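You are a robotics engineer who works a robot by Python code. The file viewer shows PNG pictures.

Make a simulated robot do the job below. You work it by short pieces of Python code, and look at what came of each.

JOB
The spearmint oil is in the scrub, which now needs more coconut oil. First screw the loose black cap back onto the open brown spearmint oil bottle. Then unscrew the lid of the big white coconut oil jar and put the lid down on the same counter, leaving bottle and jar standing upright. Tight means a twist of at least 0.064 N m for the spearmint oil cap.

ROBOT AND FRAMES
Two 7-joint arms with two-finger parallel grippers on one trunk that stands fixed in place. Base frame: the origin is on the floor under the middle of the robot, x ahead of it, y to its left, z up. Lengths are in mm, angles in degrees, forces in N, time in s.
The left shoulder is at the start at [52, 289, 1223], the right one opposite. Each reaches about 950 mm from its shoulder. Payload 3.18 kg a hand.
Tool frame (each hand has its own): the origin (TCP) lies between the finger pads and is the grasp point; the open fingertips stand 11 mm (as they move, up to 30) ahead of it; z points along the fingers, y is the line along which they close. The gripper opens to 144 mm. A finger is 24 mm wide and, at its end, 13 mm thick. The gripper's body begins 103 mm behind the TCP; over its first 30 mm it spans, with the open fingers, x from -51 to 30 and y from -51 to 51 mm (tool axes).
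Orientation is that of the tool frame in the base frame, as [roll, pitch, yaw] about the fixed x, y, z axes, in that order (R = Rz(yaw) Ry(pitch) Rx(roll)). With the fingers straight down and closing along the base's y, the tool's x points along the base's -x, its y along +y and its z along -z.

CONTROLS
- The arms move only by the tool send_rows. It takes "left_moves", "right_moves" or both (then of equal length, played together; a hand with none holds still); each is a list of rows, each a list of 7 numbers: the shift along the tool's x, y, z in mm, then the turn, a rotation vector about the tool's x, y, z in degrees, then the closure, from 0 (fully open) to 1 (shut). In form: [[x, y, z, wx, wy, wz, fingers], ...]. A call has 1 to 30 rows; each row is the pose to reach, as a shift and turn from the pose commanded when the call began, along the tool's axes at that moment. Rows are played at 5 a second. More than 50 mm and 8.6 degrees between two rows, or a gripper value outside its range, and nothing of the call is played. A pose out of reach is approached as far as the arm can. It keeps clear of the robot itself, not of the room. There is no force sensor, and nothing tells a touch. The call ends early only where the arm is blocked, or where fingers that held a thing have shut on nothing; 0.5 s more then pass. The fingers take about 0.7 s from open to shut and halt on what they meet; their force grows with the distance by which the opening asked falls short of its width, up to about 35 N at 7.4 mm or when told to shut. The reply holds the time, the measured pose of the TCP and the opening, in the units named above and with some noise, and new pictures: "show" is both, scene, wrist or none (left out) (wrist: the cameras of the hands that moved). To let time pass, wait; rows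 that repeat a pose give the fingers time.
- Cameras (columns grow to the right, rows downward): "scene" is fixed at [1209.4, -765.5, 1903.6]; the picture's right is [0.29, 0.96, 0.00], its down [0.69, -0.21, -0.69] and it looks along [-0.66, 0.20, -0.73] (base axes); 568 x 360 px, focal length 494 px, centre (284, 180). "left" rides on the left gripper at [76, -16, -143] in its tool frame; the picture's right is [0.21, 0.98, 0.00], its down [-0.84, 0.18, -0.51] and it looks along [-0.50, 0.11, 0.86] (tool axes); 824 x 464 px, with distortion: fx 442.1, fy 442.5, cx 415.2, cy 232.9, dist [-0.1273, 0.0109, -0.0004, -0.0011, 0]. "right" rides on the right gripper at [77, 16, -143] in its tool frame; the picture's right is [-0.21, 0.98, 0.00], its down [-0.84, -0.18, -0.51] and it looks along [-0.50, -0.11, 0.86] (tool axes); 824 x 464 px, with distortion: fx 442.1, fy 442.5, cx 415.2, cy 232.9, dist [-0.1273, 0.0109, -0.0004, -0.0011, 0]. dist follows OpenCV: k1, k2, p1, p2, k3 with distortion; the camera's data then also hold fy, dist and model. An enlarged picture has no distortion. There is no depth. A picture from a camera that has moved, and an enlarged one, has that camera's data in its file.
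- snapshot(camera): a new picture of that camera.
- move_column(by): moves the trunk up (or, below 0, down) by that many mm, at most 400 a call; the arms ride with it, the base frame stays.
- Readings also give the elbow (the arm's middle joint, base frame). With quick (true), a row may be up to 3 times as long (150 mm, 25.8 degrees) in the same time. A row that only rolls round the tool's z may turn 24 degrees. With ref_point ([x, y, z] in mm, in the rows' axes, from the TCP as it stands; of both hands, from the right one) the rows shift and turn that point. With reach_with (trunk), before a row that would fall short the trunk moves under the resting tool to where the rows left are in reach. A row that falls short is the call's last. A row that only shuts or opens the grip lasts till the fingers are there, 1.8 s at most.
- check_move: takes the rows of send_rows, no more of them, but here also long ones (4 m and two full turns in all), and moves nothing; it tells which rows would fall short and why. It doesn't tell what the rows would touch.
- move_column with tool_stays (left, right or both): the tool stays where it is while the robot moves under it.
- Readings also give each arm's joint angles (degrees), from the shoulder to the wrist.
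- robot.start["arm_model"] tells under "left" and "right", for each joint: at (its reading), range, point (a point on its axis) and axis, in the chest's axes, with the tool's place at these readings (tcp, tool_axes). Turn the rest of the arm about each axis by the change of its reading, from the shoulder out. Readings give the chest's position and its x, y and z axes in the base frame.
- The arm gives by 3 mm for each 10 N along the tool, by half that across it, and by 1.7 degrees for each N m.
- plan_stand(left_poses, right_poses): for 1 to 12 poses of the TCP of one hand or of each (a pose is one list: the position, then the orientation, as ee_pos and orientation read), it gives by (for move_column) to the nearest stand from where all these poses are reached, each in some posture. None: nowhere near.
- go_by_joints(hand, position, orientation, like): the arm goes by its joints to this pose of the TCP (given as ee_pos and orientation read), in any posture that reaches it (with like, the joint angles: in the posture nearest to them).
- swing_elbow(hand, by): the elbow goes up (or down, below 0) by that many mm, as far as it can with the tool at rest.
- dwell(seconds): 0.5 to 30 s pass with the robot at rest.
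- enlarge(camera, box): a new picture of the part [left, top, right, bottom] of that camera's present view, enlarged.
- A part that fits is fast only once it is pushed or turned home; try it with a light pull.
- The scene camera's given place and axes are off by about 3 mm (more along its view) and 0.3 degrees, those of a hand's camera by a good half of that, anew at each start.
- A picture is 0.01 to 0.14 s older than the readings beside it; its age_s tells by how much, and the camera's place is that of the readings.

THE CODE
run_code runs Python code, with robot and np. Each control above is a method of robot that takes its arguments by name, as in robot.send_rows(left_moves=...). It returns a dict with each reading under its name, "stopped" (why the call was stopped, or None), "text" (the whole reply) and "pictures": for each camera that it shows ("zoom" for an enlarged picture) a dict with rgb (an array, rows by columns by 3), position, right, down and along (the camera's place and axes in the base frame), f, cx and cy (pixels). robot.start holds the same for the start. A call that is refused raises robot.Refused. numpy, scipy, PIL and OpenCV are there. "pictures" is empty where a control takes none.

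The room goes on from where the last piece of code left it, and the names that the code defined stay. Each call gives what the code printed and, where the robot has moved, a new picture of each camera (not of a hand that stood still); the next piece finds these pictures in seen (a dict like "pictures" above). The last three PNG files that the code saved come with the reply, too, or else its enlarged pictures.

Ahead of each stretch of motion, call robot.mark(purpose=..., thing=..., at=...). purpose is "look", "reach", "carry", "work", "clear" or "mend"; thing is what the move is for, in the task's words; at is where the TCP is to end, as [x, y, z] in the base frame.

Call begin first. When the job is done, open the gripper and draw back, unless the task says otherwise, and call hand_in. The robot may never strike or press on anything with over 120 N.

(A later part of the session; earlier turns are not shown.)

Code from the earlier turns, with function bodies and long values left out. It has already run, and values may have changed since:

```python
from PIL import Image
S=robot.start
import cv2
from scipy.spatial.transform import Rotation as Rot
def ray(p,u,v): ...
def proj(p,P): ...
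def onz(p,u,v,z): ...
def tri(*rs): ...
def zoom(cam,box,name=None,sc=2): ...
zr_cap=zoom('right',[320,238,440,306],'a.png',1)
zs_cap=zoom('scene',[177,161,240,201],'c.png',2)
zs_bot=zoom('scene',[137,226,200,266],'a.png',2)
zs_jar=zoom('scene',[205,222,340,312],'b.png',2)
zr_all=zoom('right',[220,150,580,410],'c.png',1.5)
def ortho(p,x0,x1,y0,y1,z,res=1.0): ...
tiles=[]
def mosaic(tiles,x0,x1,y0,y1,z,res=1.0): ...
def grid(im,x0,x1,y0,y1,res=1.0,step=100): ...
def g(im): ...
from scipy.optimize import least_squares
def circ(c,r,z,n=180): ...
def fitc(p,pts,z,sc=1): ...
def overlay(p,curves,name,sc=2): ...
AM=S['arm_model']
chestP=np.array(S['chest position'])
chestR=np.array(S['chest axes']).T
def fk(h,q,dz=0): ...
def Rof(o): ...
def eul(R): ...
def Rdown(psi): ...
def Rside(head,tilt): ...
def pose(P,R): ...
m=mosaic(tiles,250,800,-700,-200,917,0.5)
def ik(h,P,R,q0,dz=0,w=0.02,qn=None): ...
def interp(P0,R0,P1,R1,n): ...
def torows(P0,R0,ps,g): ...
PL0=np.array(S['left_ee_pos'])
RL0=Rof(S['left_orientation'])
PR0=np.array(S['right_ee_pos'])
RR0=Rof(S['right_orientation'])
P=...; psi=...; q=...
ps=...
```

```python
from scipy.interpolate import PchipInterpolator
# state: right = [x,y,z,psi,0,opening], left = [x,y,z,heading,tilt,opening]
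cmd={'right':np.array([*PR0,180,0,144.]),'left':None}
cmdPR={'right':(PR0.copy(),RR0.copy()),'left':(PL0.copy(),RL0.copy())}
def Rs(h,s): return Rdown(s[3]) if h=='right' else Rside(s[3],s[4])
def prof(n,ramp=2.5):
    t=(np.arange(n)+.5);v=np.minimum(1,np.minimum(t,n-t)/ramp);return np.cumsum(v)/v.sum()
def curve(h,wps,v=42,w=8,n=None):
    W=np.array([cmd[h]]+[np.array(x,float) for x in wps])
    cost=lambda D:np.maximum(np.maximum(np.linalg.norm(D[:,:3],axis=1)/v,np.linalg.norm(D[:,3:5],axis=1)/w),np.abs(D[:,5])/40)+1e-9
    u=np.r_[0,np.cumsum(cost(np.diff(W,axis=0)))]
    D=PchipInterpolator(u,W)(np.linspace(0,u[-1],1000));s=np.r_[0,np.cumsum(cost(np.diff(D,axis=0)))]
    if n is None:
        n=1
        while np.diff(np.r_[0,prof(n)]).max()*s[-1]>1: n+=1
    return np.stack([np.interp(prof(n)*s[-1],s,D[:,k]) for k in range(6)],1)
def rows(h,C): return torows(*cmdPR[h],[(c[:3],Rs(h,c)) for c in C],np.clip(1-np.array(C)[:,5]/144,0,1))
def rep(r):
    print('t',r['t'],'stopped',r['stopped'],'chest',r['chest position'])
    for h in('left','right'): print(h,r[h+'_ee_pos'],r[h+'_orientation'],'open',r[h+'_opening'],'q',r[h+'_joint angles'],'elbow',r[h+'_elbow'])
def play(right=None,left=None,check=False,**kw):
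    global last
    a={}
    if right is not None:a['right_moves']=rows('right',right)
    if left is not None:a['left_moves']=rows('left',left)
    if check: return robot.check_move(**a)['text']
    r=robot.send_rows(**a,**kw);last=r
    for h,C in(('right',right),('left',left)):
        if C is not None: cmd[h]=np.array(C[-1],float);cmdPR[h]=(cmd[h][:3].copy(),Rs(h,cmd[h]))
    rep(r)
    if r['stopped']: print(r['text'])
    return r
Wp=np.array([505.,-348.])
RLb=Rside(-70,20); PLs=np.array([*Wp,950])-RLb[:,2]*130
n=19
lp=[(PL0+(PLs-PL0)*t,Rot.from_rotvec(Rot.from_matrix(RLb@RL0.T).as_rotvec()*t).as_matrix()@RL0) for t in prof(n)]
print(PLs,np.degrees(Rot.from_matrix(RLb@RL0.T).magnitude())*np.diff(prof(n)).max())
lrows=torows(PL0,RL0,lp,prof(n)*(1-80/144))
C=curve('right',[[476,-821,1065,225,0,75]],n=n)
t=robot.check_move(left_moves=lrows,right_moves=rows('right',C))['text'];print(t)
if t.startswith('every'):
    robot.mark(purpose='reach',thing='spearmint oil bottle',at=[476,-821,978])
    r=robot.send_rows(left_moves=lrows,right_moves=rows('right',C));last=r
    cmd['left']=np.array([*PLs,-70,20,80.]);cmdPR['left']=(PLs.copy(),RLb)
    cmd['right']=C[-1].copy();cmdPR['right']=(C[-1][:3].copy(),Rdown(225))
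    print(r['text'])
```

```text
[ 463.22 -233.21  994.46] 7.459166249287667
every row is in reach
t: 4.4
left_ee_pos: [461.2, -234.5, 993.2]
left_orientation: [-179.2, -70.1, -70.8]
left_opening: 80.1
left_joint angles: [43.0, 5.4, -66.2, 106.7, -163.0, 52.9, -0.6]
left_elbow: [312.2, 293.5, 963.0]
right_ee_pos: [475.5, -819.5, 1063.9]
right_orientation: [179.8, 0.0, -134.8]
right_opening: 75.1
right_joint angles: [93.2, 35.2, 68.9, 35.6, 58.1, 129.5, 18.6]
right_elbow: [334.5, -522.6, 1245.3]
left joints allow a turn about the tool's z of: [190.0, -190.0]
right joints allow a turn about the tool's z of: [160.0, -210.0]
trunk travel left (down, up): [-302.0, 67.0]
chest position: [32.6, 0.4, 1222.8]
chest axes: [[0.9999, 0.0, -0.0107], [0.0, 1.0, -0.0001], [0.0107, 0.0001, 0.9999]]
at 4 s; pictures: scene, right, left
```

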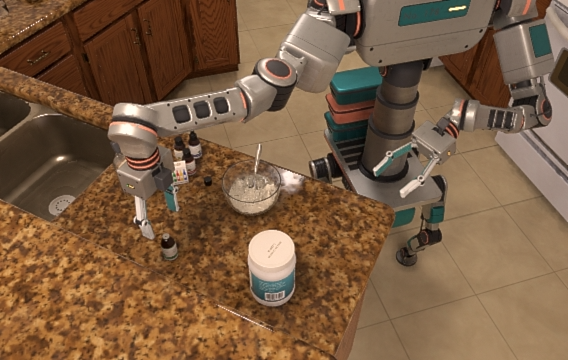

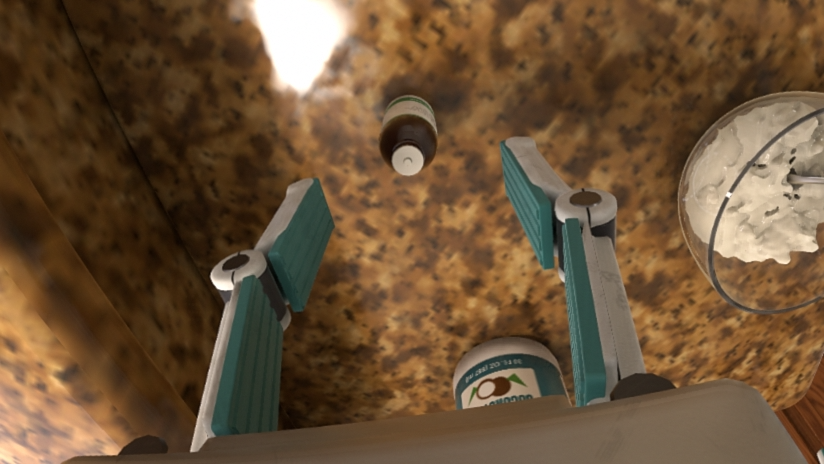

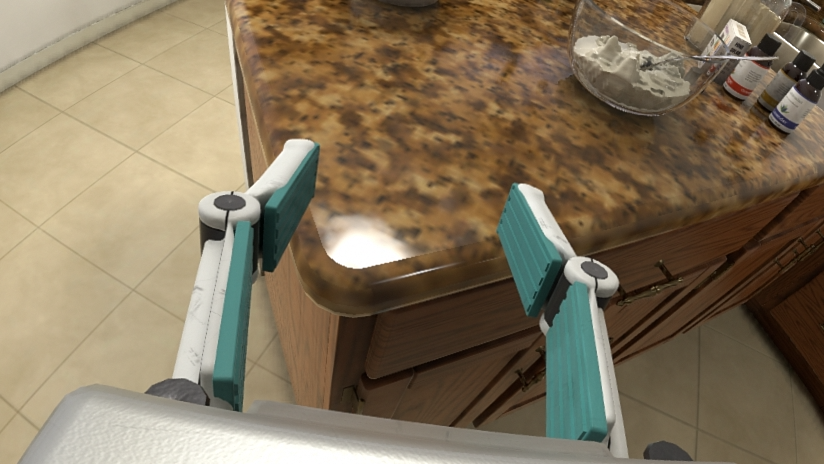

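```python
zb=zoom('right',[320,85,498,185],'a.png',1.5)
zf=zoom('right',[270,120,570,290],'b.png',1.5)
v1=seen['right'];vl1=seen['left'];r1=dict(last)
def offs(pa,pb,pts,z=917,hw=22):
    out=[]
    for x,y in pts:
        f=lambda p,h:(mosaic(p,x-h,x+h,y-h,y+h,z,.25) if isinstance(p,list) else ortho(p,x-h,x+h,y-h,y+h,z,.25))
        G=lambda im:(lambda q:cv2.GaussianBlur(q,(0,0),3)-cv2.GaussianBlur(q,(0,0),25))(cv2.cvtColor(im,cv2.COLOR_RGB2GRAY).astype(np.float32))
        A=G(f(pa,hw+15));B=G(f(pb,hw+15))[60:-60,60:-60]
        _,mx,_,loc=cv2.minMaxLoc(cv2.matchTemplate(A,B,cv2.TM_CCOEFF_NORMED))
        out.append((x,y,(loc[1]-60)/4,(loc[0]-60)/4,round(mx,2)))
    return out
pts=[(340,-720),(400,-720),(450,-720),(430,-780),(500,-700),(370,-790)]
o1=offs(zr_all,v1,pts);o2=offs(tiles,v1,pts+[(520,-770),(350,-850)])
print('start right - now',o1);print('scene - now',o2)
o3=offs(tiles,vl1,[(500,-350),(480,-400),(520,-450),(440,-420),(570,-420),(480,-500)]);print('scene-left',o3)
```

```text
start right - now [(340, -720, -4.0, 4.25, 0.7), (400, -720, -3.75, 4.0, 0.99), (450, -720, -4.0, 4.0, 0.37), (430, -780, -3.5, 3.5, 0.99), (500, -700, -2.0, 3.25, 0.46), (370, -790, -2.75, 4.0, 0.43)]
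scene - now [(340, -720, -6.0, -2.5, 0.71), (400, -720, -5.25, -2.75, 0.99), (450, -720, -5.75, -2.5, 0.37), (430, -780, -5.0, -3.25, 0.98), (500, -700, -3.25, -2.75, 0.47), (370, -790, -4.75, -3.0, 0.43), (520, -770, -3.5, -3.0, 0.99), (350, -850, -6.5, -9.75, 0.23)]
scene-left [(500, -350, -4.0, -10.0, 0.99), (480, -400, -4.25, -10.75, 0.99), (520, -450, -3.25, -11.5, 0.99), (440, -420, -5.0, -11.0, 0.98), (570, -420, -2.5, -11.0, 0.99), (480, -500, -4.0, -12.25, 0.94)]
at 4 s; pictures: a.png, b.png
```

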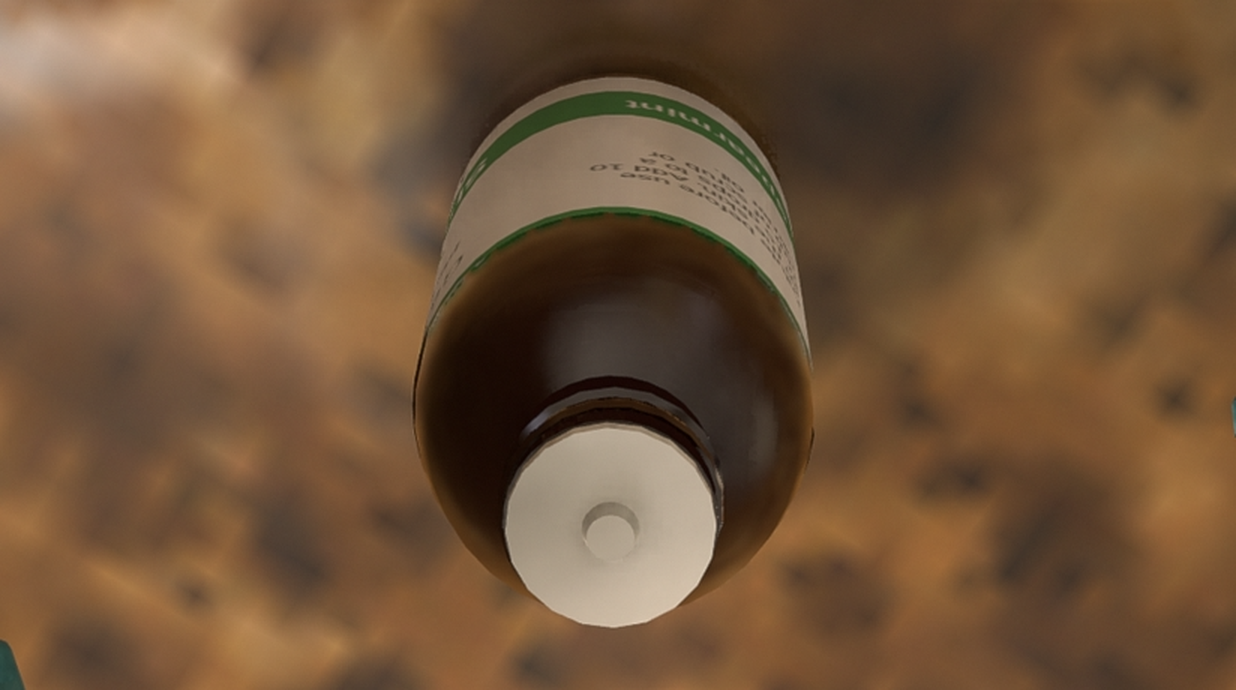

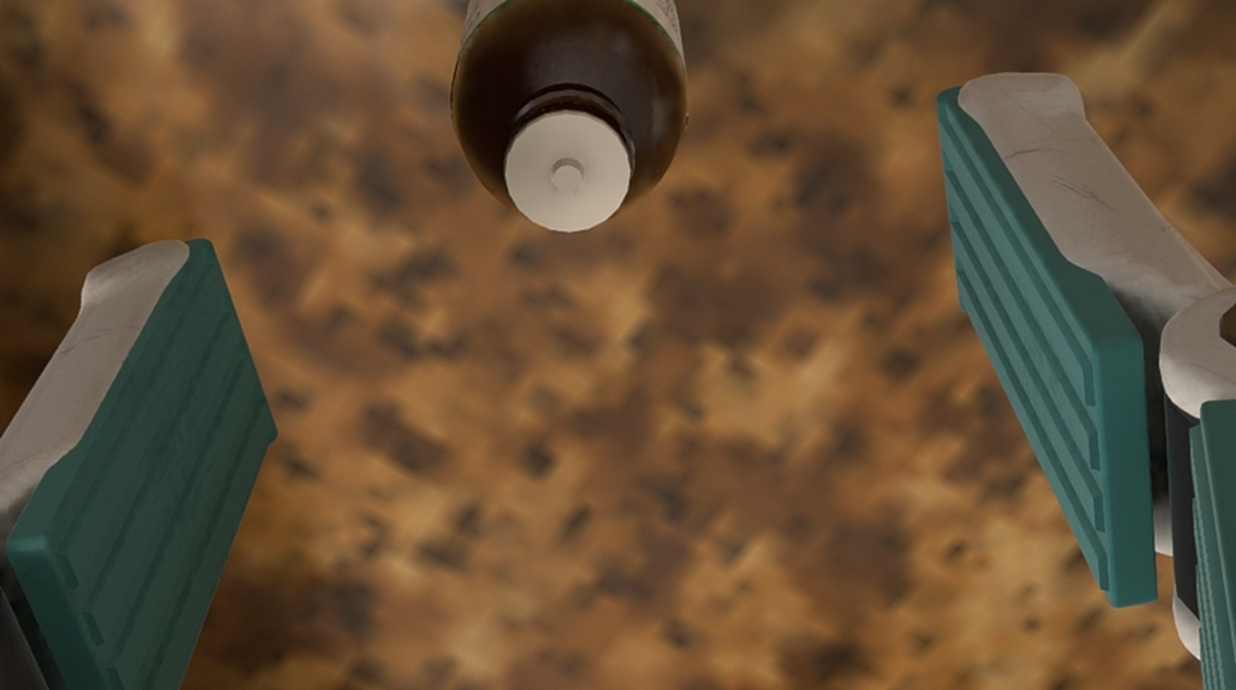

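```python
sc0=S['pictures']['scene']
X0,X1,Y0,Y1,RES=100,820,-1000,-240,0.5
def Gf(im):
    q=cv2.cvtColor(im,cv2.COLOR_RGB2GRAY).astype(np.float32);return cv2.GaussianBlur(q,(0,0),2)-cv2.GaussianBlur(q,(0,0),12)
REF=Gf(mosaic(tiles,X0,X1,Y0,Y1,917,RES))
views=[]
def addview(h,p):
    B=Gf(ortho(p,X0,X1,Y0,Y1,917,RES));M=[]
    for r in range(80,B.shape[0]-80,40):
        for c in range(80,B.shape[1]-80,40):
            T=B[r-36:r+36,c-36:c+36]
            if T.std()<1: continue
            R=cv2.matchTemplate(REF[r-76:r+76,c-76:c+76],T,cv2.TM_CCOEFF_NORMED);_,mx,_,(j,i)=cv2.minMaxLoc(R)
            if mx>0.95 and 0<i<80 and 0<j<80:
                di=.5*(R[i-1,j]-R[i+1,j])/(R[i-1,j]-2*R[i,j]+R[i+1,j]);dj=.5*(R[i,j-1]-R[i,j+1])/(R[i,j-1]-2*R[i,j]+R[i,j+1])
                x,y=X0+r*RES,Y0+c*RES;M.append([x,y,917,x+(i+di-40)*RES,y+(j+dj-40)*RES,917])
    print(h,len(M),'matches')
    if len(M)>5: views.append((h,{k:v for k,v in p.items() if k!='rgb'},np.array(M)))
cal=np.zeros(19);IDX={'scene':0,'right':6,'left':12}
def Rc(p): return np.stack([p['right'],p['down'],p['along']],1)
def fix(h,p,c=None):
    c=(cal if c is None else c)[IDX[h]:IDX[h]+6];R=Rc(p);R2=R@Rot.from_rotvec(np.radians(c[3:])).as_matrix()
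    q=dict(p);q['position']=p['position']+R@c[:3];q['right'],q['down'],q['along']=R2.T;return q
def rem(h,p,P,c):
    q=fix(h,p,c);d=(P-p['position'])@np.linalg.inv(Rc(p)).T@Rc(q).T
    return q['position']+d*((917+c[18]-q['position'][2])/d[:,2])[:,None]
extra=[]
def resid(c,sep=False):
    out=[]
    for h,p,M in views:
        out.append(((rem(h,p,M[:,:3],c)-rem('scene',sc0,M[:,3:],c))[:,:2]))
    if sep: return out
    rr=[]
    for o in out: rr+= [((o-o.mean(0))/0.3/np.sqrt(len(o)/20)).ravel(), o.mean(0)/0.5]
    sig=np.array([3,3,5,.3,.3,.3]+[1.8,1.8,2.5,.18,.18,.18]*2+[10])
    return np.concatenate(rr+[c/sig]+[np.atleast_1d(f(c)) for f in extra])
def calib():
    global cal
    s=least_squares(resid,cal,loss='soft_l1',f_scale=2);cal=s.x
    print(cal[:6],cal[6:12],cal[12:18],'z',917+cal[18]);print('sd',np.sqrt(np.diag(np.linalg.inv(s.jac.T@s.jac))))
    for o in resid(cal,True): print(o.mean(0),o.std(0))
addview('right',S['pictures']['right']);addview('left',S['pictures']['left']);addview('right',v1);addview('left',vl1)
calib()
def intool(h,p,r):
    R=Rof(r[h+'_orientation']);q=dict(p);q['position']=R.T@(p['position']-np.array(r[h+'_ee_pos']))
    for k in('right','down','along'):q[k]=R.T@p[k]
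    return q
def ony(p,u,v,y):
    o,d=ray(p,u,v);return o+d*(y-o[1])/d[1]
for nm,pp in(('raw',zf),('fixed',fix('right',zf))):
    t=intool('right',pp,r1)
    print(nm,[ony(t,u/1.5,v/1.5,y) for u,v,y in[(210,239,-37.5),(277,434,-37.5),(45,537,-37.5),(936,97,37.5),(959,304,37.5),(1096,343,37.5),(1112,604,37.5)]])
```

```text
right 145 matches
left 65 matches
right 89 matches
left 105 matches
[ 1.49  2.42 -8.78 -0.04  0.18  0.03] [-1.07  0.42 -4.33  0.19 -0.11  0.05] [ 0.94  0.25 -3.01 -0.03 -0.01  0.03] z 914.0029380126064
sd [1.2  1.49 1.85 0.05 0.05 0.04 1.01 0.8  1.31 0.04 0.04 0.05 0.82 0.52
 1.28 0.04 0.04 0.05 1.02]
[-0.45  0.16] [0.21 0.26]
[ 0.82 -0.58] [0.15 0.17]
[0.42 0.28] [1.07 2.36]
[-0.59  0.09] [0.15 0.18]
raw [array([ 16.3 , -37.5 ,  24.56]), array([ -6.83, -37.5 ,  23.95]), array([ 18.35, -37.5 , -34.41]), array([13.71, 37.5 , 30.02]), array([-10.79,  37.5 ,  31.85]), array([ 20.57,  37.5 , -38.56]), array([ -1.92,  37.5 , -36.92])]
fixed [array([ 19.92, -37.5 ,  18.24]), array([ -2.79, -37.5 ,  17.61]), array([ 21.7 , -37.5 , -39.77]), array([13.69, 37.5 , 33.31]), array([-11.99,  37.5 ,  35.68]), array([ 20.72,  37.5 , -38.33]), array([ -2.8 ,  37.5 , -36.34])]
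at 4 s; pictures: none, as the robot has not moved
```

```python
def prune():
    for k,(h,p,M) in enumerate(views):
        d=M[:,3:5]-M[:,:2];ok=np.linalg.norm(d-np.median(d,0),axis=1)<3.5
        views[k]=(h,p,M[ok]);print(len(M),ok.sum())
prune();calib()
def fingers_res(c):
    t=intool('right',fix('right',zf,c),r1)
    P=[ony(t,u/1.5,v/1.5,y) for u,v,y in[(210,239,-37.5),(277,434,-37.5),(45,537,-37.5),(936,93,37.5),(959,304,37.5),(1096,343,37.5),(1112,604,37.5)]]
    return np.array([(P[0][0]+P[1][0])/2/0.4,(P[3][0]+P[4][0])/2/0.7,(P[0][2]+P[1][2]-P[3][2]-P[4][2])/2/1.2,(P[2][2]-P[5][2])/1.2])
extra.append(fingers_res);calib()
t=intool('right',fix('right',zf),r1)
print([ony(t,u/1.5,v/1.5,y) for u,v,y in[(210,239,-37.5),(277,434,-37.5),(45,537,-37.5),(936,93,37.5),(959,304,37.5),(1096,343,37.5),(1112,604,37.5)]])
print('bottle top',tri(ray(fix('right',zb),611/1.5,525/1.5),ray(fix('scene',zs_bot),520.5/2,182.5/2)),tri(ray(zb,611/1.5,525/1.5),ray(zs_bot,520.5/2,182.5/2)))
print('cap',tri(ray(fix('right',zr_cap),414,267.5),ray(fix('scene',zs_cap),553/2,322/2)))
for k in range(5):
    s=robot.snapshot(camera='right');p=s['pictures']['right'];print(p['position'],p['along']*100,s.get('right_ee_pos'))
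```

```text
145 144
65 65
89 81
105 99
[ 0.17  2.53 -7.05 -0.08  0.25  0.06] [-0.9   0.17 -2.14  0.13 -0.06  0.08] [ 0.67  0.21 -1.41 -0.01 -0.06  0.06] z 913.3097881664389
sd [1.24 1.45 1.79 0.05 0.05 0.05 1.03 0.8  1.23 0.04 0.04 0.06 0.8  0.5
 1.19 0.05 0.05 0.05 0.93]
[-0.33  0.41] [0.22 0.18]
[ 0.47 -0.56] [0.13 0.16]
[0.54 0.03] [0.14 0.12]
[-0.57  0.06] [0.11 0.09]
[ 2.72  2.62 -0.66 -0.13  0.23  0.03] [1.03 3.23 1.54 0.21 0.02 0.05] [-0.7  -0.05  0.44  0.01  0.01  0.05] z 913.2886771701714
sd [1.2  1.36 1.26 0.05 0.05 0.04 0.19 0.61 0.88 0.04 0.04 0.05 0.76 0.5
 1.01 0.05 0.04 0.05 0.84]
[0.15 0.46] [0.28 0.26]
[-0.07 -0.76] [0.07 0.13]
[0.75 0.55] [0.21 0.19]
[-0.77 -0.25] [0.1 0.1]
[array([ 12.7 , -37.5 ,  25.95]), array([-10.61, -37.5 ,  25.37]), array([ 14.65, -37.5 , -33.7 ]), array([12.54, 37.5 , 25.75]), array([-12.02,  37.5 ,  28.12]), array([ 18.22,  37.5 , -40.51]), array([ -3.92,  37.5 , -38.76])]
bottle top (array([ 481.72, -819.22,  992.5 ]), [0.2, 0.2]) (array([ 478.14, -823.9 ,  998.67]), [1.2, 1.2])
cap (array([ 273.5 , -688.88,  932.4 ]), [0.1, 0.1])
[ 409.1 -863.4 1205.4] [ 42.41  27.69 -86.22] None
[ 409.1 -863.4 1205.4] [ 42.41  27.69 -86.22] None
[ 409.1 -863.4 1205.4] [ 42.41  27.69 -86.22] None
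[ 409.1 -863.4 1205.4] [ 42.41  27.69 -86.22] None
[ 409.1 -863.4 1205.4] [ 42.41  27.69 -86.22] None
at 4 s; pictures: none, as the robot has not moved
```

```python
B0=np.array([481.,-820.5])
robot.mark(purpose='reach',thing='spearmint oil bottle',at=[*B0,976])
C=curve('right',[[*B0,1035,225,0,66],[*B0,976,225,0,60]],v=25)
C=np.vstack([C,[*B0,976,225,0,27]])
r=play(right=C)
```

```text
t 6.7 stopped None chest [32.5, 0.4, 1222.8]
left [460.9, -234.5, 993.4] [-179.1, -70.1, -70.9] open 80.1 q [43.0, 5.4, -66.2, 106.7, -163.1, 53.0, -0.7] elbow [312.2, 293.5, 963.0]
right [479.7, -818.5, 974.8] [179.8, 0.1, -134.8] open 27.5 q [83.4, 33.7, 74.3, 38.0, 68.3, 120.1, 24.2] elbow [338.0, -517.6, 1193.4]
at 7 s; pictures: scene, right
```

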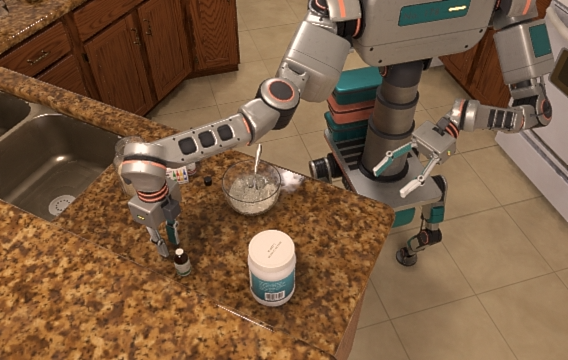

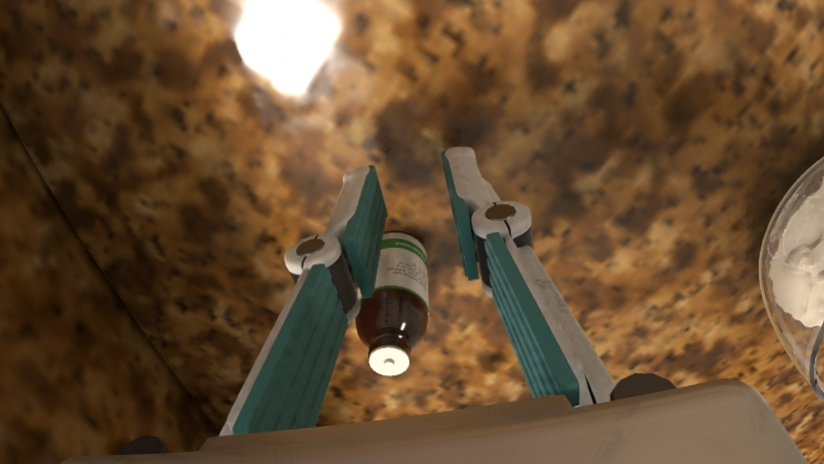

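```python
print(r['text'])
v2=seen['right'];r2=dict(last)
zs2=zoom('scene',[125,215,225,285])
zb2=zoom('right',[230,130,650,400])
overlay(fix('scene',zs2),[circ((481.7,-819.2),16.5,914),circ((481.7,-819.2),8.4,992.5)],'a.png',2)
overlay(fix('right',zb2),[circ((481.7,-819.2),16.5,947),circ((481.7,-819.2),16.5,968),circ((481.7,-819.2),8.4,992.5)],'b.png',1.5)
overlay(fix('right',zb),[circ((481.7,-819.2),16.5,917),circ((481.7,-819.2),16.5,965),circ((481.7,-819.2),8.4,992.5)],'c.png',1.5)
addview('right',v2);prune();calib()
```

```text
t: 6.7
left_ee_pos: [460.9, -234.5, 993.4]
left_orientation: [-179.1, -70.1, -70.9]
left_opening: 80.1
left_joint angles: [43.0, 5.4, -66.2, 106.7, -163.1, 53.0, -0.7]
left_elbow: [312.2, 293.5, 963.0]
right_ee_pos: [479.7, -818.5, 974.8]
right_orientation: [179.8, 0.1, -134.8]
right_opening: 27.5
right_joint angles: [83.4, 33.7, 74.3, 38.0, 68.3, 120.1, 24.2]
right_elbow: [338.0, -517.6, 1193.4]
right joints allow a turn about the tool's z of: [150.0, -210.0]
trunk travel left (down, up): [-302.0, 67.0]
chest position: [32.5, 0.4, 1222.8]
chest axes: [[0.9999, 0.0, -0.0106], [0.0, 1.0, 0.0], [0.0106, 0.0, 0.9999]]
right 50 matches
144 144
65 65
81 81
99 98
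50 44
[ 3.13  1.59  0.97 -0.14  0.22  0.01] [1.02 3.44 1.48 0.2  0.03 0.02] [-0.36 -0.18  0.18  0.04  0.01  0.02] z 914.0998940986868
sd [1.15 1.27 1.06 0.04 0.05 0.04 0.17 0.56 0.79 0.03 0.03 0.05 0.7  0.47
 0.98 0.05 0.05 0.05 0.81]
[0.11 0.17] [0.29 0.27]
[-0.05 -0.47] [0.07 0.11]
[ 1.05 -0.38] [0.21 0.27]
[-0.46 -0.19] [0.1 0.1]
[-0.34  1.75] [0.13 0.24]
at 7 s; pictures: a.png, b.png, c.png
```

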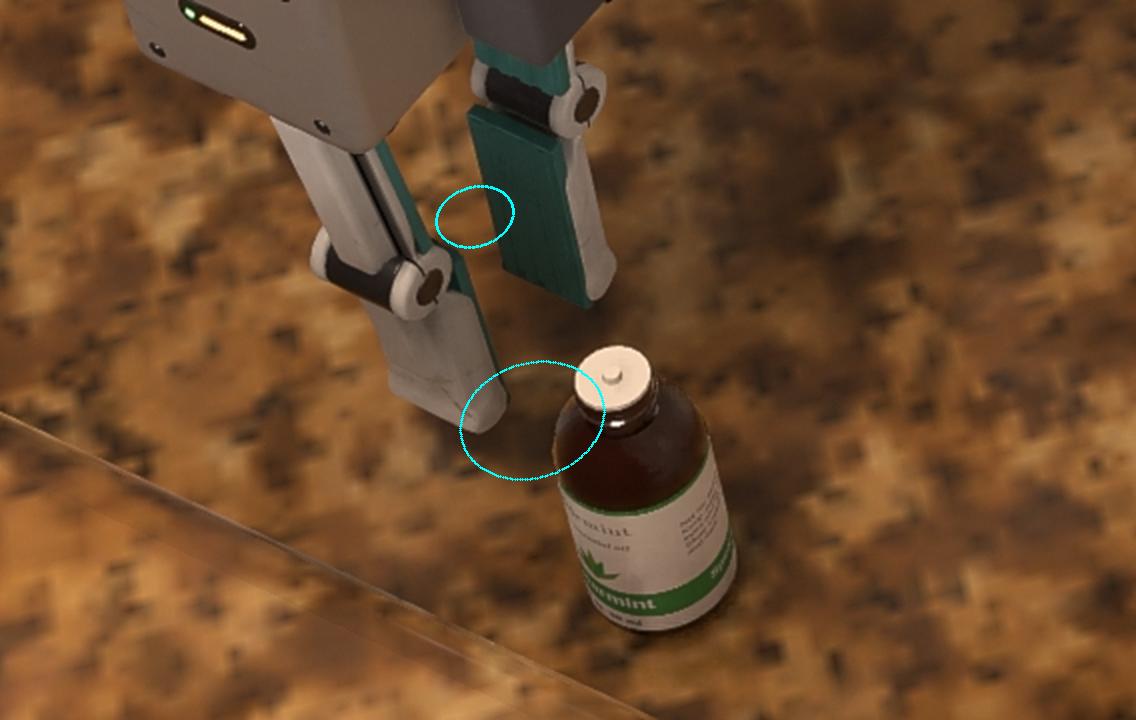

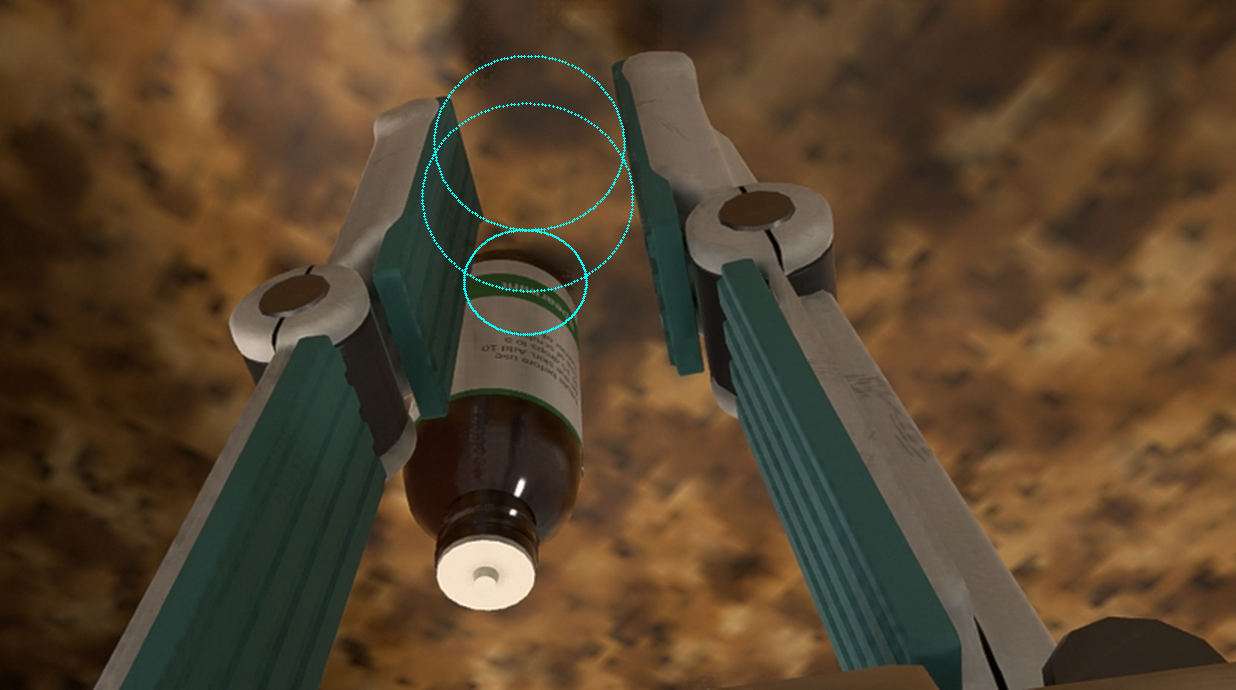

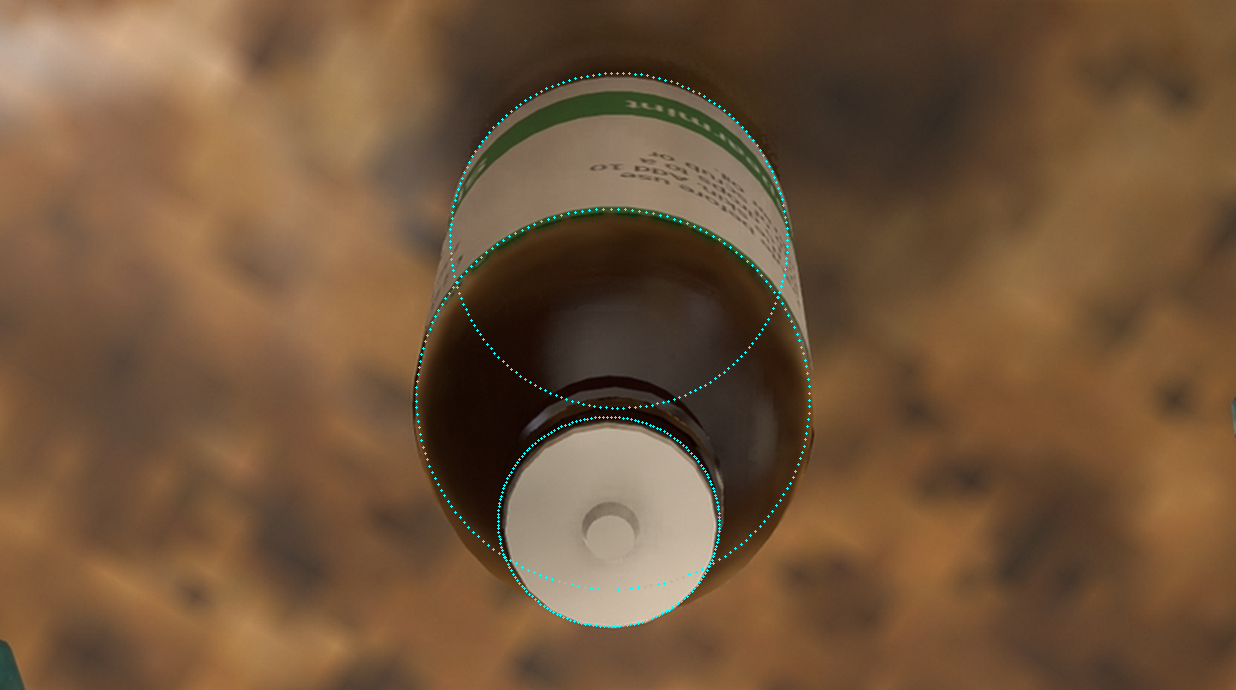

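```python
B1,e=tri(ray(fix('right',zb2),486/1.5,574/1.5),ray(fix('scene',zs2),613/2,378/2));print(B1,e)
print(onz(fix('right',zb2),486/1.5,574/1.5,993),onz(fix('scene',zs2),613/2,378/2,993),onz(fix('scene',zs_bot),520.5/2,182.5/2,993))
print('in tool',Rof(r2['right_orientation']).T@(B1-np.array(r2['right_ee_pos'])))
d=np.abs(seen['scene']['rgb'].astype(int)-sc0['rgb']).astype(np.uint8)
Image.fromarray(np.clip(d.astype(int)*3,0,255).astype(np.uint8)).resize((1136,720)).save('a.png')
```

```text
[ 532.58 -795.15  992.5 ] [0.6, 0.6]
[ 532.04 -794.74  993.  ] [ 533.24 -795.73  993.  ] [ 481.29 -818.57  993.  ]
in tool [-53.86 -21.01 -17.68]
at 7 s; pictures: a.png
```

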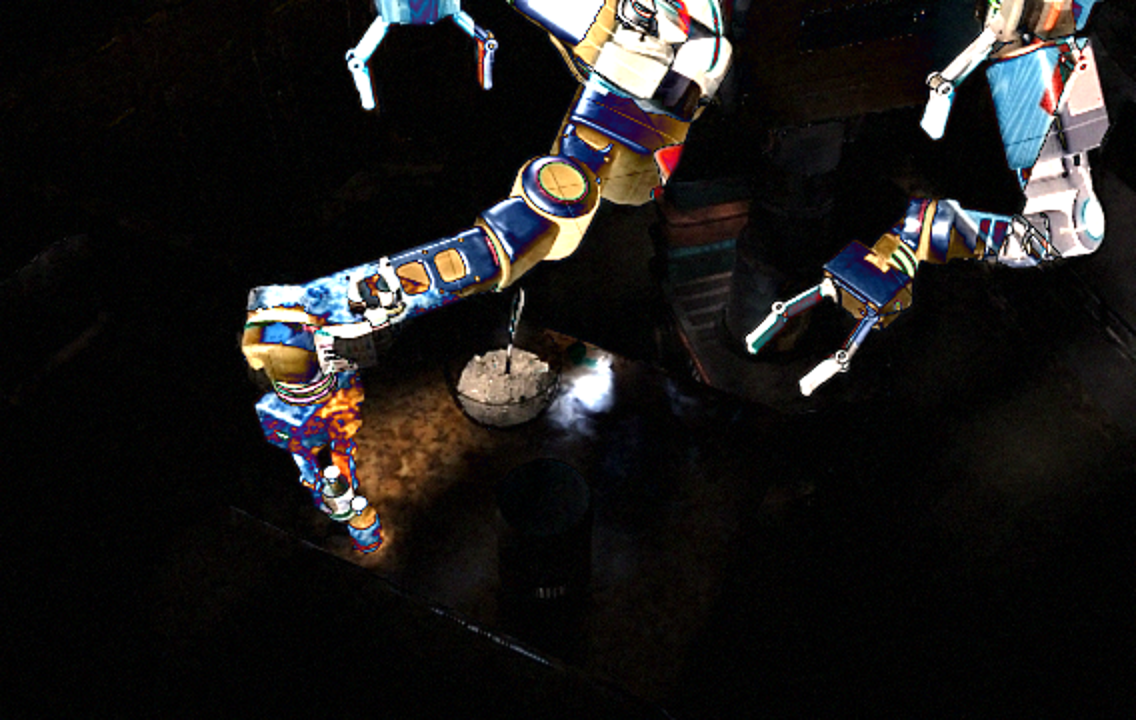

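```python
nb=np.array([0.726,-0.687,0])
for z in (1000,1030,1060,1090):
    print(z,'scene edge',onz(fix('scene',zs2),300/2,552/2,z)@nb,'right cam edge',[round(onz(fix('right',v1),u,v,z)@nb) for u,v in[(0,143),(190,425),(0,185),(150,410)]])
C=curve('right',[[499,-826,976,225,0,62],[533.6,-797,976,225,0,62]],v=18)
t=play(right=C,check=True);print(t,len(C))
if t.startswith('every'):
    robot.mark(purpose='mend',thing='spearmint oil bottle',at=[533.6,-797,976])
    r=play(right=C)
    zb3=zoom('right',[260,110,560,290])
    overlay(fix('right',zb3),[circ(r['right_ee_pos'],8.2,992.5)],'a.png',1.5)
```

```text
1000 scene edge 1002.9034095819903 right cam edge [1126, 1130, 1143, 1154]
1030 scene edge 1016.2121474143204 right cam edge [1091, 1095, 1106, 1116]
1060 scene edge 1029.5208852466506 right cam edge [1057, 1060, 1070, 1077]
1090 scene edge 1042.8296230789808 right cam edge [1023, 1025, 1033, 1039]
every row is in reach 7
t 8.6 stopped None chest [32.4, -0.8, 1221.8]
left [460.8, -234.8, 993.6] [-179.0, -70.2, -71.1] open 80.1 q [43.1, 5.4, -66.1, 106.7, -163.1, 53.0, -0.7] elbow [309.1, 291.1, 963.4]
right [531.2, -797.0, 975.4] [179.8, 0.1, -134.8] open 61.9 q [85.8, 37.1, 69.2, 21.5, 74.4, 116.7, 39.0] elbow [325.2, -531.2, 1211.3]
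at 9 s; pictures: scene, right, a.png
```

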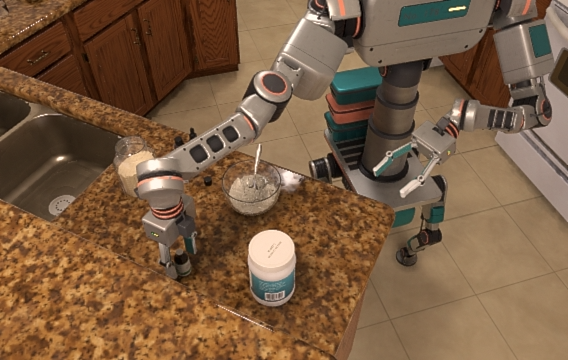

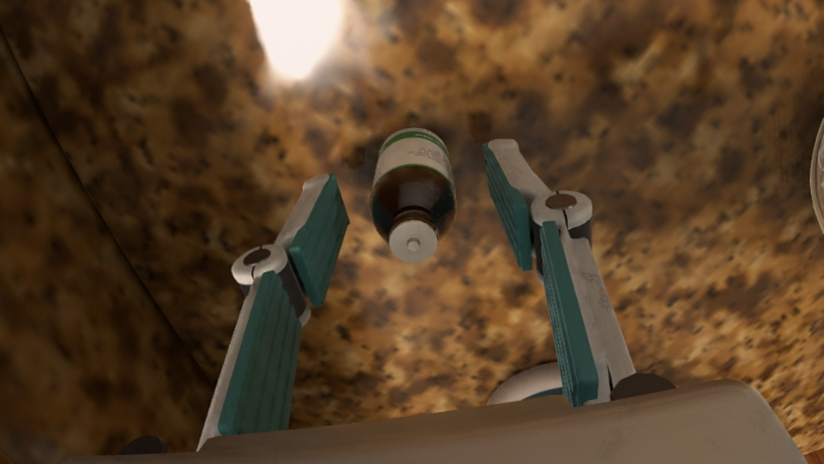

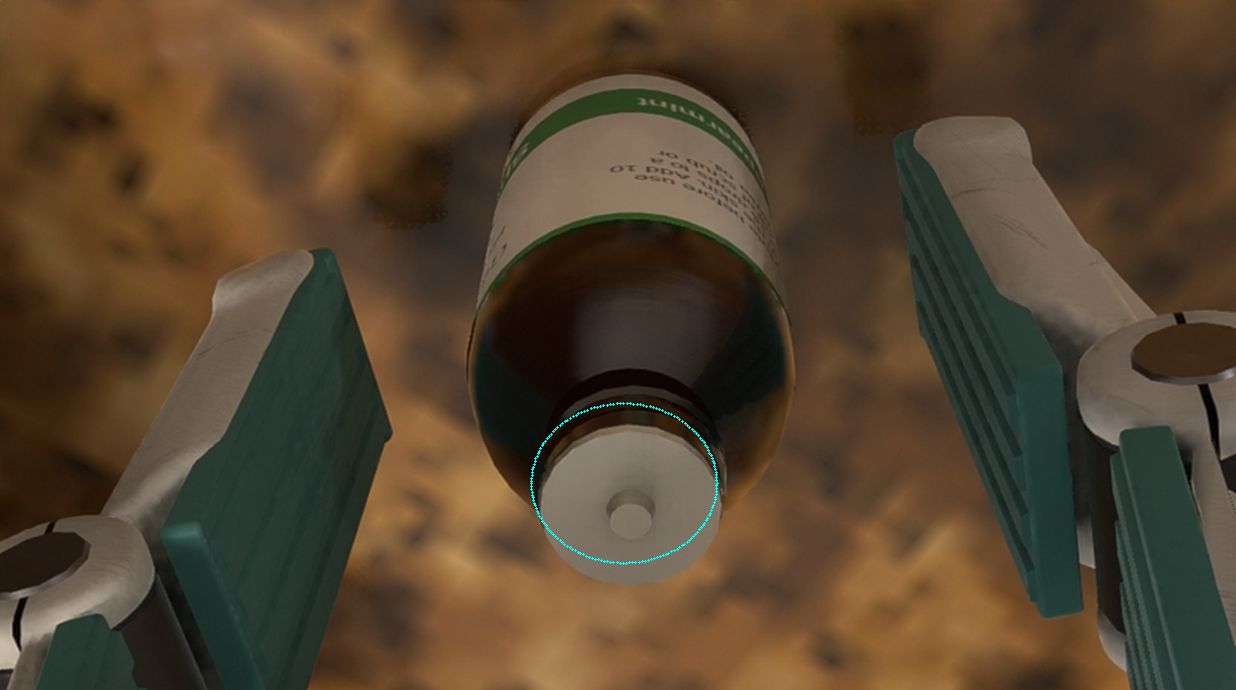

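```python
robot.mark(purpose='reach',thing='spearmint oil bottle',at=[535,-795,976])
r=play(right=np.array([[535,-795,976,225,0,o] for o in (48,38,32,26)]))
zb4=zoom('right',[260,110,560,290]);r4=r
overlay(fix('right',zb4),[circ(r['right_ee_pos'],8.2,992.5)],'a.png',1.5)
```

```text
t 10.3 stopped None chest [32.7, -0.6, 1221.7]
left [461.4, -234.4, 993.3] [-179.0, -70.1, -70.8] open 80.1 q [43.1, 5.4, -66.1, 106.7, -163.0, 53.0, -0.7] elbow [309.1, 291.1, 963.4]
right [535.1, -794.9, 975.8] [179.7, 0.1, -134.8] open 32.6 q [85.7, 36.5, 69.2, 22.3, 74.3, 117.1, 38.6] elbow [326.6, -527.7, 1207.8]
at 10 s; pictures: scene, right, a.png
```

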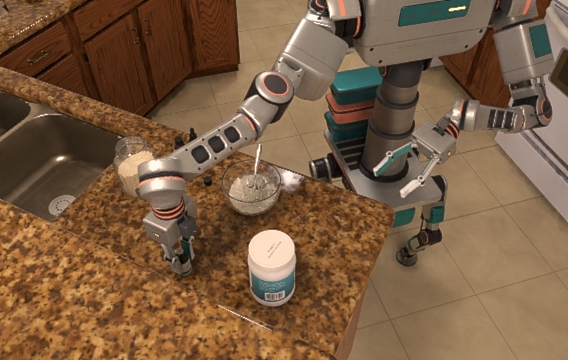

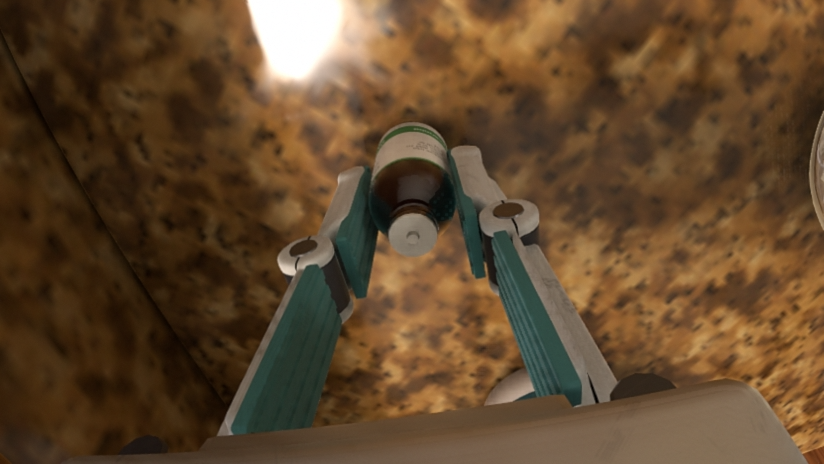

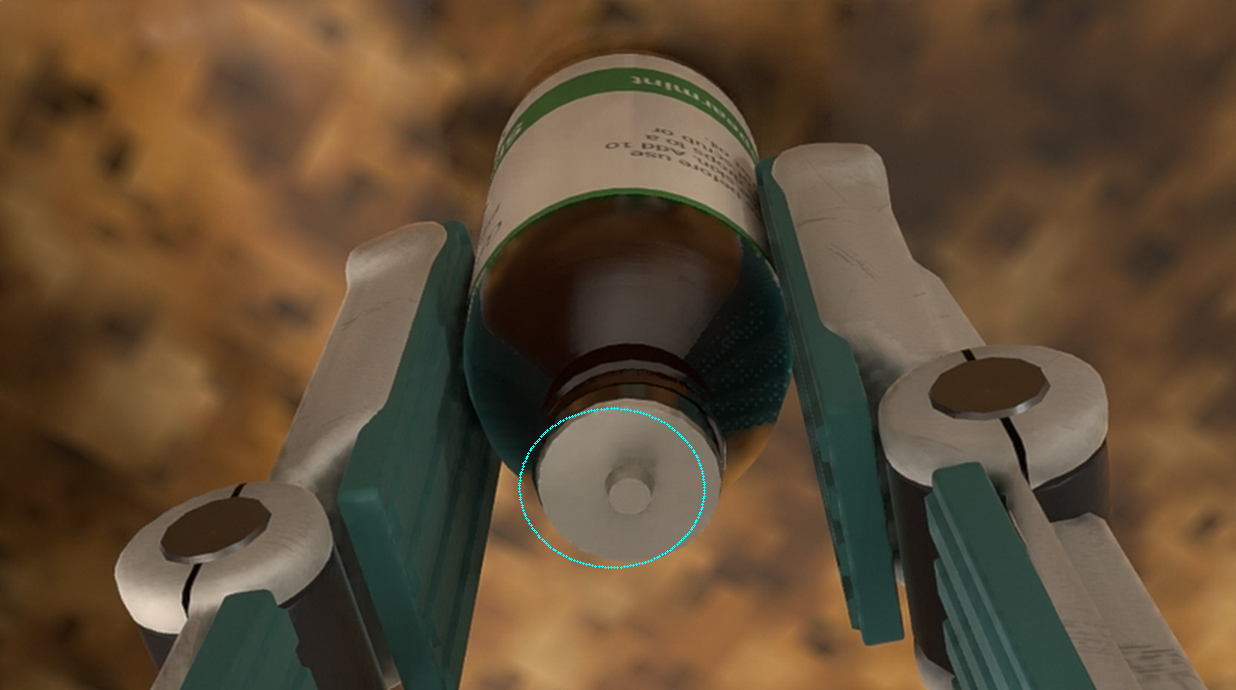

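```python
def onzt(p,u,v,z): return onz(p,u,v,z)
def fingers_res(c):
    t=intool('right',fix('right',zf,c),r1)
    P=[ony(t,u/1.5,v/1.5,y) for u,v,y in[(210,239,-38.3),(277,434,-38.3),(936,93,38.3),(959,304,38.3)]]
    t4=intool('right',fix('right',zb4,c),r4)
    return np.array([(P[0][0]+P[1][0])/2/1.0,(P[2][0]+P[3][0])/2/1.5,onz(t4,628/1.5,480/1.5,-17)[1]/0.25])
extra[:]=[fingers_res];calib()
C=curve('right',[[528,-785,1015,227,0,26],[505,-690,1050,235,0,26],[505,-440,1050,260,0,26],[*Wp,1005,270,0,26]],v=40)
C=np.vstack([C[:-1],[[*Wp,z,270,0,26] for z in (1000,989,981,977,976)]])
print(C[:,:4].round(0))
t=play(right=C,check=True);print(t,len(C))
if t.startswith('every'):
    robot.mark(purpose='carry',thing='spearmint oil bottle',at=[*Wp,976])
    r=play(right=C)
```

```text
[ 2.11  1.1  -2.69 -0.1   0.21  0.02] [-0.32  1.73 -0.97  0.15  0.    0.03] [ 0.66 -0.19 -1.34  0.03 -0.04  0.02] z 914.6378240444262
sd [1.18 1.33 1.27 0.04 0.05 0.05 0.45 0.74 1.02 0.03 0.04 0.05 0.74 0.46
 1.08 0.05 0.05 0.05 0.87]
[-0.18  0.08] [0.26 0.21]
[ 0.13 -0.24] [0.09 0.13]
[ 1.07 -1.05] [0.19 0.23]
[-0.26  0.14] [0.09 0.1 ]
[-0.4   1.23] [0.11 0.32]
[[ 534. -794.  984.  225.]
 [ 530. -789. 1007.  226.]
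 [ 519. -762. 1032.  229.]
 [ 509. -726. 1045.  232.]
 [ 505. -687. 1050.  235.]
 [ 505. -647. 1050.  239.]
 [ 505. -607. 1050.  243.]
 [ 505. -567. 1050.  247.]
 [ 505. -527. 1050.  251.]
 [ 505. -487. 1050.  255.]
 [ 505. -448. 1050.  259.]
 [ 505. -409. 1043.  263.]
 [ 505. -374. 1023.  267.]
 [ 505. -355. 1009.  269.]
 [ 505. -348. 1000.  270.]
 [ 505. -348.  989.  270.]
 [ 505. -348.  981.  270.]
 [ 505. -348.  977.  270.]
 [ 505. -348.  976.  270.]]
right hand would fall short: row 10, 11, 12, 13, 14, 15, 16, 17, 18, 19 (row 10: the arm would meet the robot's body; short by 7.0 mm and 1.0 degrees; another posture of the arm reaches the last pose; with reach_with the robot looks for a place from which the rows are in reach) 19
at 10 s; pictures: scene
```

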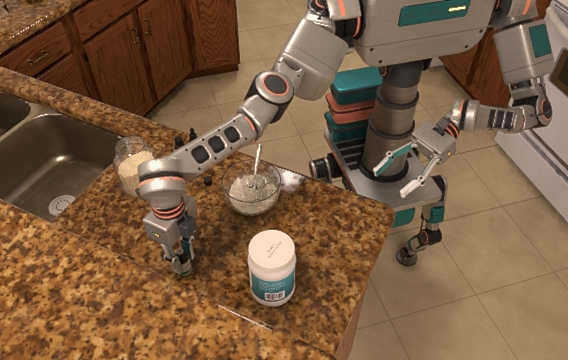

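```python
def swivel(h,q,dz=0):
    pts=fk(h,q,dz)[2];s,e,w=pts[1],pts[3],pts[5];a=(w-s)/np.linalg.norm(w-s)
    u=np.array([0,0,1.])-a*a[2];u/=np.linalg.norm(u);o=np.cross(a,u)
    return np.degrees(np.arctan2((e-s)@o,(e-s)@u))   # 0 up, +90 to the right, 180 down
def iks(h,P,R,sw,q0,dz=0):
    rg=np.array(AM[h]['range']).copy();rg[6]=[-720,720];q0=np.clip(q0,rg[:,0]+.01,rg[:,1]-.01)
    def f(q):
        p,r,_=fk(h,q,dz)
        return np.r_[p-P,np.degrees(Rot.from_matrix(r@R.T).as_rotvec())*3,(swivel(h,q,dz)-sw+180)%360-180]
    s=least_squares(f,q0,bounds=(rg[:,0],rg[:,1]),max_nfev=40);return s.x,np.linalg.norm(s.fun)
qn=np.array(last['right_joint angles']);print('now',swivel('right',qn),fk('right',qn)[0],fk('right',qn)[2])
rng=np.random.default_rng(0)
for sw in (-60,-30,0,30,60,90,120,150):
    sols=[]
    for k in range(8):
        q0=np.array([110,40,rng.uniform(-140,140),90,rng.uniform(-150,150),[-90,90][k%2],0])
        q,e=iks('right',np.array([*Wp,1000]),Rdown(270),sw,q0)
        q[6]=(q[6]+180)%360-180
        if e<1 and not any(np.abs(q-s).max()<3 for s in sols): sols.append(q)
    print(sw,[s.round(0).tolist() for s in sols])
```

```text
now -114.13391570911489 [ 534.22 -793.64  976.5 ] [array([  52.5 , -215.3 , 1222.59]), array([  52.5 , -288.2 , 1222.59]), array([ 139.98, -353.13, 1215.05]), array([ 327.6 , -528.28, 1210.05]), array([ 410.54, -603.41, 1207.22]), array([ 534.41, -794.32, 1227.5 ]), array([ 534.38, -794.15, 1172.5 ])]
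-60 []
-30 []
0 []
30 []
60 [[131.0, 49.0, -140.0, 109.0, 133.0, -79.0, -23.0]]
90 [[95.0, 59.0, -91.0, 109.0, 130.0, -112.0, -3.0]]
120 [[58.0, 49.0, -41.0, 109.0, 146.0, -160.0, 28.0]]
150 []
at 10 s; pictures: none, as the robot has not moved
```

```python
qo=np.array([95,59,-91,109,130,-112,-3.])
for nm,P,psi in [('bottle',(535,-795,976),225),('above',(505,-765,1100),225),('cap',(273,-689,948),225),('W',(*Wp,976),270),('Wjar',(*Wp,1100),270),('jar',(633,-608,1075),270)]:
    print(nm,[(sw,)+(lambda a:(a[0].round(0).tolist(),round(a[1])))(iks('right',np.array(P),Rdown(psi),sw,qo)) for sw in (65,90,115)])
PA=np.array([500,-760,1110.])
qA,e=iks('right',PA,Rdown(225),-110,qn);qB,e2=iks('right',PA,Rdown(225),95,qo);print(qA,e,qB,e2)
qM=(qA+qB)/2;qM[5]=-15;qM[3]=60;qM[0]-=22
PM,RM,pts=fk('right',qM);print('M',qM,PM,eul(RM),proj(sc0,PM))
def sweep(qa,qb):
    Pa,Pb=fk('right',qa)[0],fk('right',qb)[0]
    for t in np.linspace(0,1,9):
        P,R,pts=fk('right',qa+(qb-qa)*t);d=(Pb-Pa)/np.linalg.norm(Pb-Pa);tip=P+30*R[:,2]
        print(P.round(0),'dev',round(np.linalg.norm(np.cross(P-Pa,d))),'tip n',round(tip@nb),'z',round(tip[2]),'elbow',pts[3].round(0),'wrist',pts[5].round(0),proj(sc0,tip).round(0))
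sweep(qA,qM);print();sweep(qM,qB)
```

```text
bottle [(65, [99.0, 55.0, -121.0, 21.0, 147.0, -104.0, -49.0], 0), (90, [91.0, 56.0, -90.0, 21.0, 126.0, -110.0, -45.0], 0), (115, [84.0, 55.0, -60.0, 21.0, 104.0, -117.0, -43.0], 0)]
above [(65, [133.0, 61.0, -147.0, 45.0, 153.0, -111.0, -34.0], 1), (90, [117.0, 66.0, -110.0, 46.0, 138.0, -125.0, -24.0], 0), (115, [94.0, 66.0, -66.0, 46.0, 127.0, -142.0, -13.0], 0)]
cap [(65, [47.0, 116.0, -68.0, 109.0, 124.0, -80.0, -28.0], 0), (90, [95.0, 113.0, -97.0, 109.0, 122.0, -107.0, -15.0], 0), (115, [138.0, 119.0, -120.0, 109.0, 128.0, -140.0, 2.0], 0)]
W [(65, [124.0, 52.0, -133.0, 109.0, 128.0, -82.0, -19.0], 0), (90, [91.0, 59.0, -90.0, 109.0, 126.0, -110.0, -4.0], 0), (115, [59.0, 52.0, -47.0, 109.0, 134.0, -145.0, 15.0], 0)]
Wjar [(65, [139.0, 49.0, -134.0, 105.0, 146.0, -95.0, -19.0], 0), (90, [109.0, 57.0, -94.0, 105.0, 145.0, -123.0, 1.0], 0), (115, [79.0, 52.0, -54.0, 106.0, 164.0, -163.0, 35.0], 2)]
jar [(65, [116.0, 46.0, -129.0, 45.0, 151.0, -108.0, -63.0], 0), (90, [103.0, 50.0, -97.0, 45.0, 135.0, -122.0, -53.0], 0), (115, [90.0, 48.0, -63.0, 45.0, 123.0, -138.0, -44.0], 0)]
[ 94.45  24.81  65.46  48.07  48.67 140.68   9.13] 1.5406108821635363e-12 [ 115.46   67.92 -103.9    48.09  137.17 -129.31  -19.33] 2.9306067750910068e-12
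M [ 82.95  46.37 -19.22  60.    92.92 -15.    -5.1 ] [ 742.08 -627.42 1604.83] [34.6  40.82 45.29] [[280.97  47.48]]
[ 500. -760. 1110.] dev 0 tip n 885 z 1080 elbow [ 369. -467. 1257.] wrist [ 500. -760. 1361.] [[191. 214.]]
[ 439. -855. 1165.] dev 126 tip n 910 z 1138 elbow [ 362. -479. 1254.] wrist [ 482. -762. 1394.] [[132. 185.]]
[ 396. -928. 1260.] dev 244 tip n 933 z 1241 elbow [ 356. -490. 1250.] wrist [ 471. -755. 1425.] [[ 76. 142.]]
[ 381. -965. 1382.] dev 333 tip n 951 z 1374 elbow [ 349. -501. 1246.] wrist [ 468. -740. 1451.] [[29. 86.]]
[ 403. -959. 1509.] dev 374 tip n 965 z 1513 elbow [ 342. -510. 1242.] wrist [ 473. -721. 1471.] [[-2. 20.]]
[ 462. -909. 1614.] dev 355 tip n 975 z 1630 elbow [ 335. -519. 1237.] wrist [ 484. -697. 1482.] [[ -1. -43.]]
[ 550. -826. 1674.] dev 277 tip n 983 z 1697 elbow [ 328. -528. 1231.] wrist [ 502. -672. 1482.] [[ 52. -79.]]
[ 650. -725. 1673.] dev 150 tip n 988 z 1697 elbow [ 321. -536. 1225.] wrist [ 523. -646. 1471.] [[161. -52.]]
[ 742. -627. 1605.] dev 0 tip n 987 z 1624 elbow [ 313. -545. 1217.] wrist [ 546. -623. 1449.] [[287.  43.]]

[ 742. -627. 1605.] dev 0 tip n 987 z 1624 elbow [ 313. -545. 1217.] wrist [ 546. -623. 1449.] [[287.  43.]]
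[ 779. -582. 1555.] dev 75 tip n 982 z 1567 elbow [ 304. -553. 1234.] wrist [ 552. -618. 1453.] [[341. 100.]]
[ 797. -559. 1486.] dev 133 tip n 979 z 1490 elbow [ 294. -562. 1248.] wrist [ 556. -620. 1452.] [[361. 158.]]
[ 796. -561. 1406.] dev 169 tip n 978 z 1402 elbow [ 282. -570. 1261.] wrist [ 557. -629. 1446.] [[353. 205.]]
[ 772. -583. 1326.] dev 179 tip n 974 z 1313 elbow [ 268. -579. 1270.] wrist [ 555. -645. 1436.] [[326. 234.]]
[ 727. -620. 1252.] dev 164 tip n 965 z 1232 elbow [ 254. -588. 1278.] wrist [ 549. -668. 1422.] [[291. 246.]]
[ 664. -665. 1190.] dev 127 tip n 947 z 1164 elbow [ 239. -597. 1283.] wrist [ 537. -695. 1404.] [[254. 245.]]
[ 586. -713. 1142.] dev 70 tip n 920 z 1113 elbow [ 222. -606. 1285.] wrist [ 521. -726. 1384.] [[221. 233.]]
[ 500. -760. 1110.] dev 0 tip n 885 z 1080 elbow [ 205. -614. 1285.] wrist [ 500. -760. 1361.] [[191. 214.]]
at 10 s; pictures: none, as the robot has not moved
```

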